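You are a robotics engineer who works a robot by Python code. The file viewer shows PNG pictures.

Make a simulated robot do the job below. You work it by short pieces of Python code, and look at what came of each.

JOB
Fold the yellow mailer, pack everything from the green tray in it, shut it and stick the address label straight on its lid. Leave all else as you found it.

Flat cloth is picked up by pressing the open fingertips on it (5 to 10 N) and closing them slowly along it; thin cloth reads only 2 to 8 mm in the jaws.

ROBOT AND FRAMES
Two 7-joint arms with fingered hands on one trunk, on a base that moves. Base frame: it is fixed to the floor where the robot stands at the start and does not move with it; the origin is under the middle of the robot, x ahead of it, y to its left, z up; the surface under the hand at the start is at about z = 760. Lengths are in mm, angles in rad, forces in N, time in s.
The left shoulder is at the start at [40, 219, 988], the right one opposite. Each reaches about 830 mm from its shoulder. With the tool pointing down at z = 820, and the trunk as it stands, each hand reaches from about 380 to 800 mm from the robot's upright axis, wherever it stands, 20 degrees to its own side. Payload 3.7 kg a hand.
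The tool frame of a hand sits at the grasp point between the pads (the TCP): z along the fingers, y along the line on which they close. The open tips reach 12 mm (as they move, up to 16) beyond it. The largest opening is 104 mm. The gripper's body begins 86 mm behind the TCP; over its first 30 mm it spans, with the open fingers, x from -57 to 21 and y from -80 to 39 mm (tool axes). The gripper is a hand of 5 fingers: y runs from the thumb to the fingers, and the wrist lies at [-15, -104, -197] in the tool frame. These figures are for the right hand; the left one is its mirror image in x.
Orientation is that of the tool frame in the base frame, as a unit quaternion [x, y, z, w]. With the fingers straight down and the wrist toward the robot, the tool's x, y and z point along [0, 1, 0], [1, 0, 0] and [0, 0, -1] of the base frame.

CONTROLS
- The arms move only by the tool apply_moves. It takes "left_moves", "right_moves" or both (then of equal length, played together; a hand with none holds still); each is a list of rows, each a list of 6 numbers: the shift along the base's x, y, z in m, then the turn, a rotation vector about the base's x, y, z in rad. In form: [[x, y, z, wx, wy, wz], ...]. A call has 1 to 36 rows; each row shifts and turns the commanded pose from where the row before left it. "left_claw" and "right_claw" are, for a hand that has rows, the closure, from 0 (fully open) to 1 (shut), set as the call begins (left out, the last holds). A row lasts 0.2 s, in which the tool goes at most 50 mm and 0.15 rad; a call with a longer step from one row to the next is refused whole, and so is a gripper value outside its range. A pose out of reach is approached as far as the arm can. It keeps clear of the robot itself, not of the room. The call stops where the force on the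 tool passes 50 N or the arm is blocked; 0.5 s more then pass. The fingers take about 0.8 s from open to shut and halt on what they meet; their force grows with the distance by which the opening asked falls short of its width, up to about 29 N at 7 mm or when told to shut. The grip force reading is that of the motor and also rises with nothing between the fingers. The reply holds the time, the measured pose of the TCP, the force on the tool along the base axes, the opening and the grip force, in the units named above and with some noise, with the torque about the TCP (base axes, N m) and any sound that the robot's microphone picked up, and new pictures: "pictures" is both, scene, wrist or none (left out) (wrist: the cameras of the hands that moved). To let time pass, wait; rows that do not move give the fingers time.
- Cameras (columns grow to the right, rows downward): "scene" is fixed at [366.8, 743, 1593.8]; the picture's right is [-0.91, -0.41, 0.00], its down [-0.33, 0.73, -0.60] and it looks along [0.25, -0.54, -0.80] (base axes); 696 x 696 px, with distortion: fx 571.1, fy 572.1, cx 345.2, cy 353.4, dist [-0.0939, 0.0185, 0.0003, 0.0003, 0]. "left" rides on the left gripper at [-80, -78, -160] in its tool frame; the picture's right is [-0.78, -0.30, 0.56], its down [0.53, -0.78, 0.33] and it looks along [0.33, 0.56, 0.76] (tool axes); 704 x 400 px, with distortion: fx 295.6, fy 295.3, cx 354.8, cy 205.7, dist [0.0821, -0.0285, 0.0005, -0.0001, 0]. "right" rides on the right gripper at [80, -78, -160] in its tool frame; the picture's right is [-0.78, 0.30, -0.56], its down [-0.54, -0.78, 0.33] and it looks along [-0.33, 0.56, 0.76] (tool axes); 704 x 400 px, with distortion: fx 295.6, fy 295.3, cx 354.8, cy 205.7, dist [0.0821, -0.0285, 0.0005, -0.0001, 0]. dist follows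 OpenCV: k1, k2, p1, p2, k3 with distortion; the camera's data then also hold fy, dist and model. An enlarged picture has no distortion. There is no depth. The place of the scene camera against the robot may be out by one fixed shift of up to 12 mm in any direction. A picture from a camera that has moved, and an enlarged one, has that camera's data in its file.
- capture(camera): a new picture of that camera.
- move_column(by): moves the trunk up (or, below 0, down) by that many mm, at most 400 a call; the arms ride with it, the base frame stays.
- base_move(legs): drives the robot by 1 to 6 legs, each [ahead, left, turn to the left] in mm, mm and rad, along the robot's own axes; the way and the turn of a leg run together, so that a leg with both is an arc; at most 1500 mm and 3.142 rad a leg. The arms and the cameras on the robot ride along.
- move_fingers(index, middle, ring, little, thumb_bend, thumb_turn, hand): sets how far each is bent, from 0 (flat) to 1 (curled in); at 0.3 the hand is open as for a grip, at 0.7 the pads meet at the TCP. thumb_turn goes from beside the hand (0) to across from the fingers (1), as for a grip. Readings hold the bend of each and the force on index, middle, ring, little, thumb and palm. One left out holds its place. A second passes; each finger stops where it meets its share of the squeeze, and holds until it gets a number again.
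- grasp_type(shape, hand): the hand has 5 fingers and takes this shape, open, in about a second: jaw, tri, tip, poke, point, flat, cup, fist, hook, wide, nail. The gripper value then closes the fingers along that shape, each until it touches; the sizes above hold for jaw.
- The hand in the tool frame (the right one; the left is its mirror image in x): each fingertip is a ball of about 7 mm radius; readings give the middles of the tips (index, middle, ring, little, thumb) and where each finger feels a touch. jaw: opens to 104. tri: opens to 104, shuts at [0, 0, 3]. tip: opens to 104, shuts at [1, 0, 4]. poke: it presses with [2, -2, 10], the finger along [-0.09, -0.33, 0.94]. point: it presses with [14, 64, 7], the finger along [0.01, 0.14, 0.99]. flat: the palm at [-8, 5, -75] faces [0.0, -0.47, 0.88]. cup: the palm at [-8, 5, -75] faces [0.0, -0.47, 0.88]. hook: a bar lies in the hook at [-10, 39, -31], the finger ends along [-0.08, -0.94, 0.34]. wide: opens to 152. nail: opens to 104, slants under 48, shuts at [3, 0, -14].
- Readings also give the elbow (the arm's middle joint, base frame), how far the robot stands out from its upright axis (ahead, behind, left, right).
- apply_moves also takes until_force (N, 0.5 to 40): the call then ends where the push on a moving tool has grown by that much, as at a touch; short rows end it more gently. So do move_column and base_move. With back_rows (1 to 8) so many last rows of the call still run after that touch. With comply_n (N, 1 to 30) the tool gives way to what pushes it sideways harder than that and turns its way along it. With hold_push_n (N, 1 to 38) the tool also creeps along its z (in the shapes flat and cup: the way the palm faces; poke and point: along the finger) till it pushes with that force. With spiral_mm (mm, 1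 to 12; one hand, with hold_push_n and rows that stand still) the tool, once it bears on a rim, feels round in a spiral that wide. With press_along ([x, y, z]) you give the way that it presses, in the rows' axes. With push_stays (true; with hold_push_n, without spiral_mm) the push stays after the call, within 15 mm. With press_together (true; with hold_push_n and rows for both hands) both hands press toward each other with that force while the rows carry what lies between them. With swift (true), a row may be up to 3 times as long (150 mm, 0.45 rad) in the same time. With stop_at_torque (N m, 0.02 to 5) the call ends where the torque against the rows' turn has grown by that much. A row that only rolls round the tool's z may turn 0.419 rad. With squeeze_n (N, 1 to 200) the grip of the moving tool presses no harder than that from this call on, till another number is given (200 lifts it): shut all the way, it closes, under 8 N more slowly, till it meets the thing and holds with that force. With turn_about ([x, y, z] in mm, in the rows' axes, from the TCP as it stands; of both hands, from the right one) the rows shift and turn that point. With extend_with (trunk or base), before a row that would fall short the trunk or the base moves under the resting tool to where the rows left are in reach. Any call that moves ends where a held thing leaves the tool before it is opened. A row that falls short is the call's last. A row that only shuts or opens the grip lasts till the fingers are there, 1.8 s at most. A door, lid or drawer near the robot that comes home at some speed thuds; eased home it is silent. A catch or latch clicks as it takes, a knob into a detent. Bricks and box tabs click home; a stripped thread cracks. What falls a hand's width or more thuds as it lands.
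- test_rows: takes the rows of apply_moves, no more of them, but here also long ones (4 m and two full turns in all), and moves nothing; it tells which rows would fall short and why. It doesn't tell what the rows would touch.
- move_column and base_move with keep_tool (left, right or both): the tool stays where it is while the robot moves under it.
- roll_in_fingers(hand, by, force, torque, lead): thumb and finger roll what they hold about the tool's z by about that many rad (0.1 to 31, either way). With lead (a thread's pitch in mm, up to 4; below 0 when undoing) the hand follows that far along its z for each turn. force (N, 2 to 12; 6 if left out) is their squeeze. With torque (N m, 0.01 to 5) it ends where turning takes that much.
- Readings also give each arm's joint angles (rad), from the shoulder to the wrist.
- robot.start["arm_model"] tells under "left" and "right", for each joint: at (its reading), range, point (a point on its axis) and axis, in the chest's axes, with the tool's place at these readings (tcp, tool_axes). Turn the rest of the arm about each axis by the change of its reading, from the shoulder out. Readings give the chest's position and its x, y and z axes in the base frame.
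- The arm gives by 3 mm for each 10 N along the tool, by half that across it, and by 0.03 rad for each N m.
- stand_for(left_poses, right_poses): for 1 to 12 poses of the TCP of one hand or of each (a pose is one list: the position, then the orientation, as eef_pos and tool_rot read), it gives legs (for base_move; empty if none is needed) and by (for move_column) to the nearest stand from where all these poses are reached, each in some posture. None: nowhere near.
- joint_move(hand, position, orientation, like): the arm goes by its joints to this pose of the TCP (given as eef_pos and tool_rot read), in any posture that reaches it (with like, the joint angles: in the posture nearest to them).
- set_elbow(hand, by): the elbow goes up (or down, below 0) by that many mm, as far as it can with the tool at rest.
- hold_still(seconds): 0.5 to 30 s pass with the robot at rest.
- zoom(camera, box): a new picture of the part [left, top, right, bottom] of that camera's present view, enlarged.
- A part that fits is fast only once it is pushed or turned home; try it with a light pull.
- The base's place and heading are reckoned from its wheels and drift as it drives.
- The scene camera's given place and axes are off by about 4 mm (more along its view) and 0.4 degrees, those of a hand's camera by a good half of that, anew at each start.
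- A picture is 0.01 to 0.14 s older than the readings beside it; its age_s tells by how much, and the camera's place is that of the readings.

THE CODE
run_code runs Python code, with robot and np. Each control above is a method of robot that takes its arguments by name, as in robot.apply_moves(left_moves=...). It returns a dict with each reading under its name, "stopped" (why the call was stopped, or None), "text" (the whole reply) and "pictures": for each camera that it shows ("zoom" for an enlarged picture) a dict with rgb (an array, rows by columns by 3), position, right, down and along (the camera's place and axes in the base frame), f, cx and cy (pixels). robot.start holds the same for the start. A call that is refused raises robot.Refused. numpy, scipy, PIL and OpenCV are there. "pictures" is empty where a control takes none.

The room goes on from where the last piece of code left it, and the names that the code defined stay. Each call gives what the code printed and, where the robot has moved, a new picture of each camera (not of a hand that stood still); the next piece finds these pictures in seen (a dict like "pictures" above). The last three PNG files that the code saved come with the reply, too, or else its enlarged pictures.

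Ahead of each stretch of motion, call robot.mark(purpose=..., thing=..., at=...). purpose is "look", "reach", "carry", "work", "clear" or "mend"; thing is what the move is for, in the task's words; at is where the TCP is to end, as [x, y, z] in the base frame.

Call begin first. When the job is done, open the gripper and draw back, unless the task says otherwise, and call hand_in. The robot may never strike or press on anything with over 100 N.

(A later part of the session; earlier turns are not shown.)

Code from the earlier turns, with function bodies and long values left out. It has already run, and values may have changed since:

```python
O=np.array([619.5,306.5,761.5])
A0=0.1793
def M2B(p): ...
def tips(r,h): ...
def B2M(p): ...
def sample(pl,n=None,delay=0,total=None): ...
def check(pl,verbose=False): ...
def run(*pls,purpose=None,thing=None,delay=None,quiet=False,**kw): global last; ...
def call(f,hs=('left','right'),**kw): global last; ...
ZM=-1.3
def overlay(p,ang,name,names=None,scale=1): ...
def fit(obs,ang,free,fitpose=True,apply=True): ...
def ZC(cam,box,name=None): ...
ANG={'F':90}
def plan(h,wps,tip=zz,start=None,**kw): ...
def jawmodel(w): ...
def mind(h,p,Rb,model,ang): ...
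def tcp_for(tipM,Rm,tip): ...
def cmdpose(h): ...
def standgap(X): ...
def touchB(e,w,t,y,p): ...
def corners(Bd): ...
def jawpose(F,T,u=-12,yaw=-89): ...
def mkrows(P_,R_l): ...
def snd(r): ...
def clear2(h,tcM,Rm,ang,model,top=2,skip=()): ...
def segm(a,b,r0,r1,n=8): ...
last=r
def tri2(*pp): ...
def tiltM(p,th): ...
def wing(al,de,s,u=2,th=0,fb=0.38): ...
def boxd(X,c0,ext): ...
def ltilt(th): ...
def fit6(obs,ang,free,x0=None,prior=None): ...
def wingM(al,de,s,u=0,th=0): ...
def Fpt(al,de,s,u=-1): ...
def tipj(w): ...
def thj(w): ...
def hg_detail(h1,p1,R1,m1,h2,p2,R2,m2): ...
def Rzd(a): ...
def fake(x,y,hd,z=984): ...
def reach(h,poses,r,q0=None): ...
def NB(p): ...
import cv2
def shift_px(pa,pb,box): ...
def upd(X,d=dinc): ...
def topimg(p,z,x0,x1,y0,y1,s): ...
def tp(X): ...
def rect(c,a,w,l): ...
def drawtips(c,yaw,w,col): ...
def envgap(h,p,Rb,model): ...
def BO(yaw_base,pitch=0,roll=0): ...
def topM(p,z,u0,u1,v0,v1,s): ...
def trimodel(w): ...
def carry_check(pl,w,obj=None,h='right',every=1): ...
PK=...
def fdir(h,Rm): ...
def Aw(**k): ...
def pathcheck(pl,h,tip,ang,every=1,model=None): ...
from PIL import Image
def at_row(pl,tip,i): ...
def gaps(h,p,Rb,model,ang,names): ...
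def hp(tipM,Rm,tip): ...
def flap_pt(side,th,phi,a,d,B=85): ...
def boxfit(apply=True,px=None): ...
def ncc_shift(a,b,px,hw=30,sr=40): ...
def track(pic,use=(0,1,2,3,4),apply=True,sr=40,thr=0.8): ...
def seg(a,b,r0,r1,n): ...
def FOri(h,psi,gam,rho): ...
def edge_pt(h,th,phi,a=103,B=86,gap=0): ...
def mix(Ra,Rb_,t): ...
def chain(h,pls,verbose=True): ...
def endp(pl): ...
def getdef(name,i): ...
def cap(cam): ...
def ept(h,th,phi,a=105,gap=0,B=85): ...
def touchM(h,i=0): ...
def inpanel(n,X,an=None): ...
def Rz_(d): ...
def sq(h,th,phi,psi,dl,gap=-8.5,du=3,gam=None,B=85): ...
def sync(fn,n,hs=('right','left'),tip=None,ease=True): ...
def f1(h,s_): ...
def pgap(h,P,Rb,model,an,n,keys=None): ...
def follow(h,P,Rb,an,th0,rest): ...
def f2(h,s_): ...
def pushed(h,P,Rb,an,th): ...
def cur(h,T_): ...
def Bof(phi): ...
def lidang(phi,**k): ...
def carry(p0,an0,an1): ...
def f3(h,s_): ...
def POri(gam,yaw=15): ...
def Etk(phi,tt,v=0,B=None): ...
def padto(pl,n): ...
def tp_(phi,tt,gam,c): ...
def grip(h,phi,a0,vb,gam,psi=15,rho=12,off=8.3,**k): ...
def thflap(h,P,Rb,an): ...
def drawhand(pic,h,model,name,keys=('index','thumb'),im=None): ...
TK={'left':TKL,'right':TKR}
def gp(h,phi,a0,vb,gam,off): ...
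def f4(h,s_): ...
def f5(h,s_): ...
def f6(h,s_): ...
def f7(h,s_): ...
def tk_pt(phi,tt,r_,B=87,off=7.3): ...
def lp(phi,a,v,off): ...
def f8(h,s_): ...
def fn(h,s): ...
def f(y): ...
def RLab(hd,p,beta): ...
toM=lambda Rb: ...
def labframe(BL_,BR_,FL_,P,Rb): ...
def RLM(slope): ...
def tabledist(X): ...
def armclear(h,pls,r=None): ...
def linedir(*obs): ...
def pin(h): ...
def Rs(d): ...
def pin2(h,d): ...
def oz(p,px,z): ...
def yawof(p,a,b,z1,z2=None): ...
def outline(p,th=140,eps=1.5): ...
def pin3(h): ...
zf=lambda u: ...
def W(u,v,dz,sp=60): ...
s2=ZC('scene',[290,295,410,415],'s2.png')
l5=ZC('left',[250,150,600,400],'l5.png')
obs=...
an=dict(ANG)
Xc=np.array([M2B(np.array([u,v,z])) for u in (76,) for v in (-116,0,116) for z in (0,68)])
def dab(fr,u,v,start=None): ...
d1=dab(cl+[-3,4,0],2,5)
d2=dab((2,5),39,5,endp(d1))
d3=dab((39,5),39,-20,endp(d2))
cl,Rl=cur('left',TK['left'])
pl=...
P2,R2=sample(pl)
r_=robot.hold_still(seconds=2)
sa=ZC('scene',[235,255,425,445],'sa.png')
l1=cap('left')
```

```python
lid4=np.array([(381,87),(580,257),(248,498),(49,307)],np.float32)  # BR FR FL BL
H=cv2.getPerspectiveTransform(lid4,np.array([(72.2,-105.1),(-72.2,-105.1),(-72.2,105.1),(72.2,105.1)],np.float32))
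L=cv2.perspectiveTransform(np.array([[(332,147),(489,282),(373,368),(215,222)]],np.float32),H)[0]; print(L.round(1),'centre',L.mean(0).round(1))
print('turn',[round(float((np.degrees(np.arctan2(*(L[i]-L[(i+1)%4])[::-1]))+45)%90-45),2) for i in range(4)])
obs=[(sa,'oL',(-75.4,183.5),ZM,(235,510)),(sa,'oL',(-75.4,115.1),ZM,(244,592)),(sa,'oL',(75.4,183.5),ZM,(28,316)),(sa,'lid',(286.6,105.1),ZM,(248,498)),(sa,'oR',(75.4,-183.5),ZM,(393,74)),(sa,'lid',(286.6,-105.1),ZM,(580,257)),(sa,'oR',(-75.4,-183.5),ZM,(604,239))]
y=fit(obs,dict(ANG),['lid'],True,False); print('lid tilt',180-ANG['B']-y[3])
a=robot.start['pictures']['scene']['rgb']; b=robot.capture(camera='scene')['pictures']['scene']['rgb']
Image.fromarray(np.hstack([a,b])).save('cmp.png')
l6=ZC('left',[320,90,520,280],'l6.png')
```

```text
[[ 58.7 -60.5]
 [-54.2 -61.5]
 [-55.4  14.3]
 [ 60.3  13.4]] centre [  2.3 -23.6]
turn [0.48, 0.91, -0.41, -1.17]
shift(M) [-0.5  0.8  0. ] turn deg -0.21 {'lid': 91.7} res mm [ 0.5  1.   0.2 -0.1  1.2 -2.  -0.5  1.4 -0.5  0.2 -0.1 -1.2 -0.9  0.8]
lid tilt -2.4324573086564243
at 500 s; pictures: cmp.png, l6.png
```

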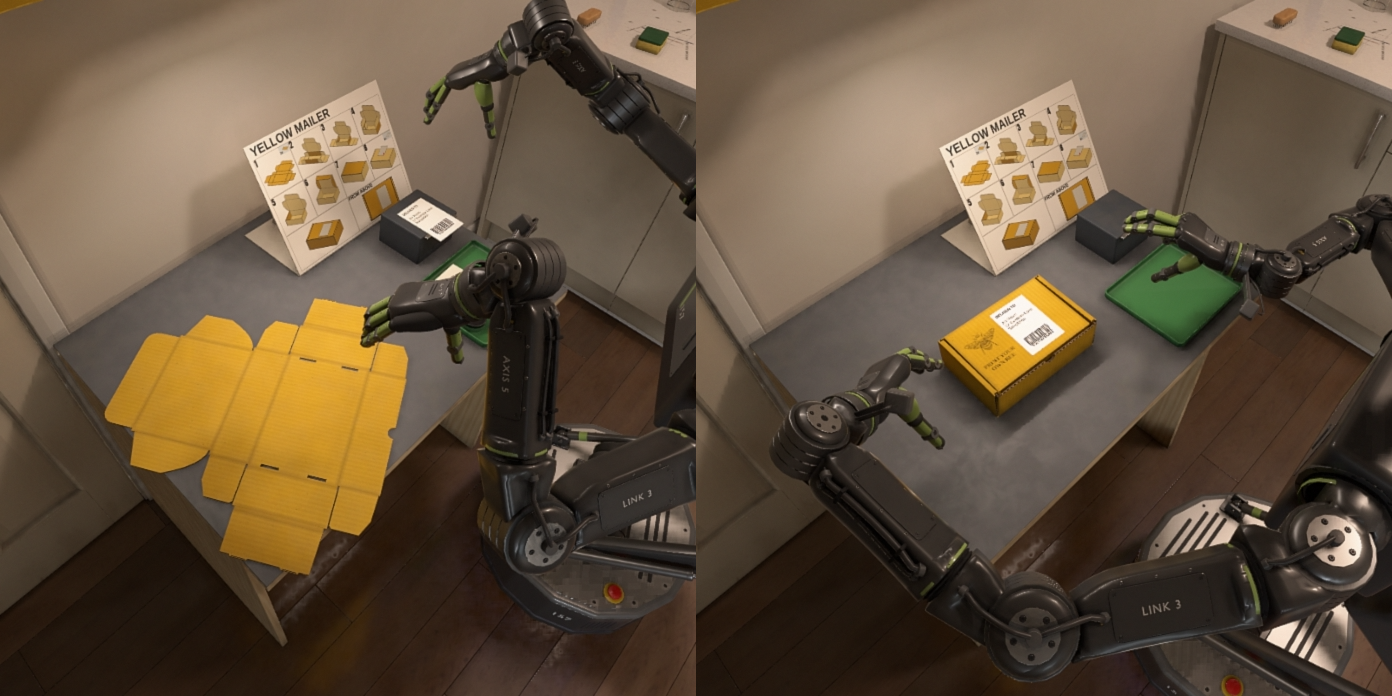

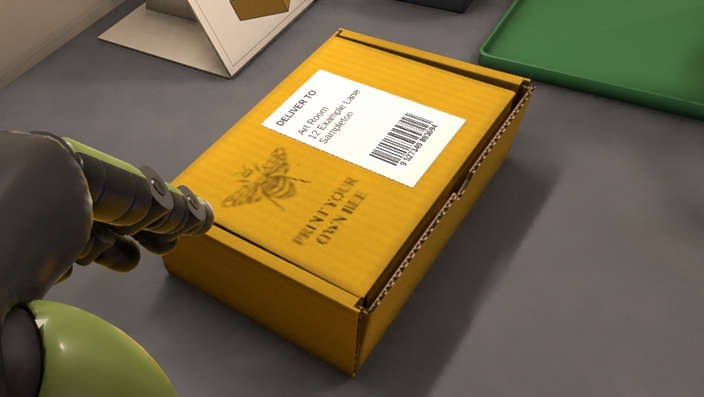

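Request:
hand_in()

```text
Handed in.
```

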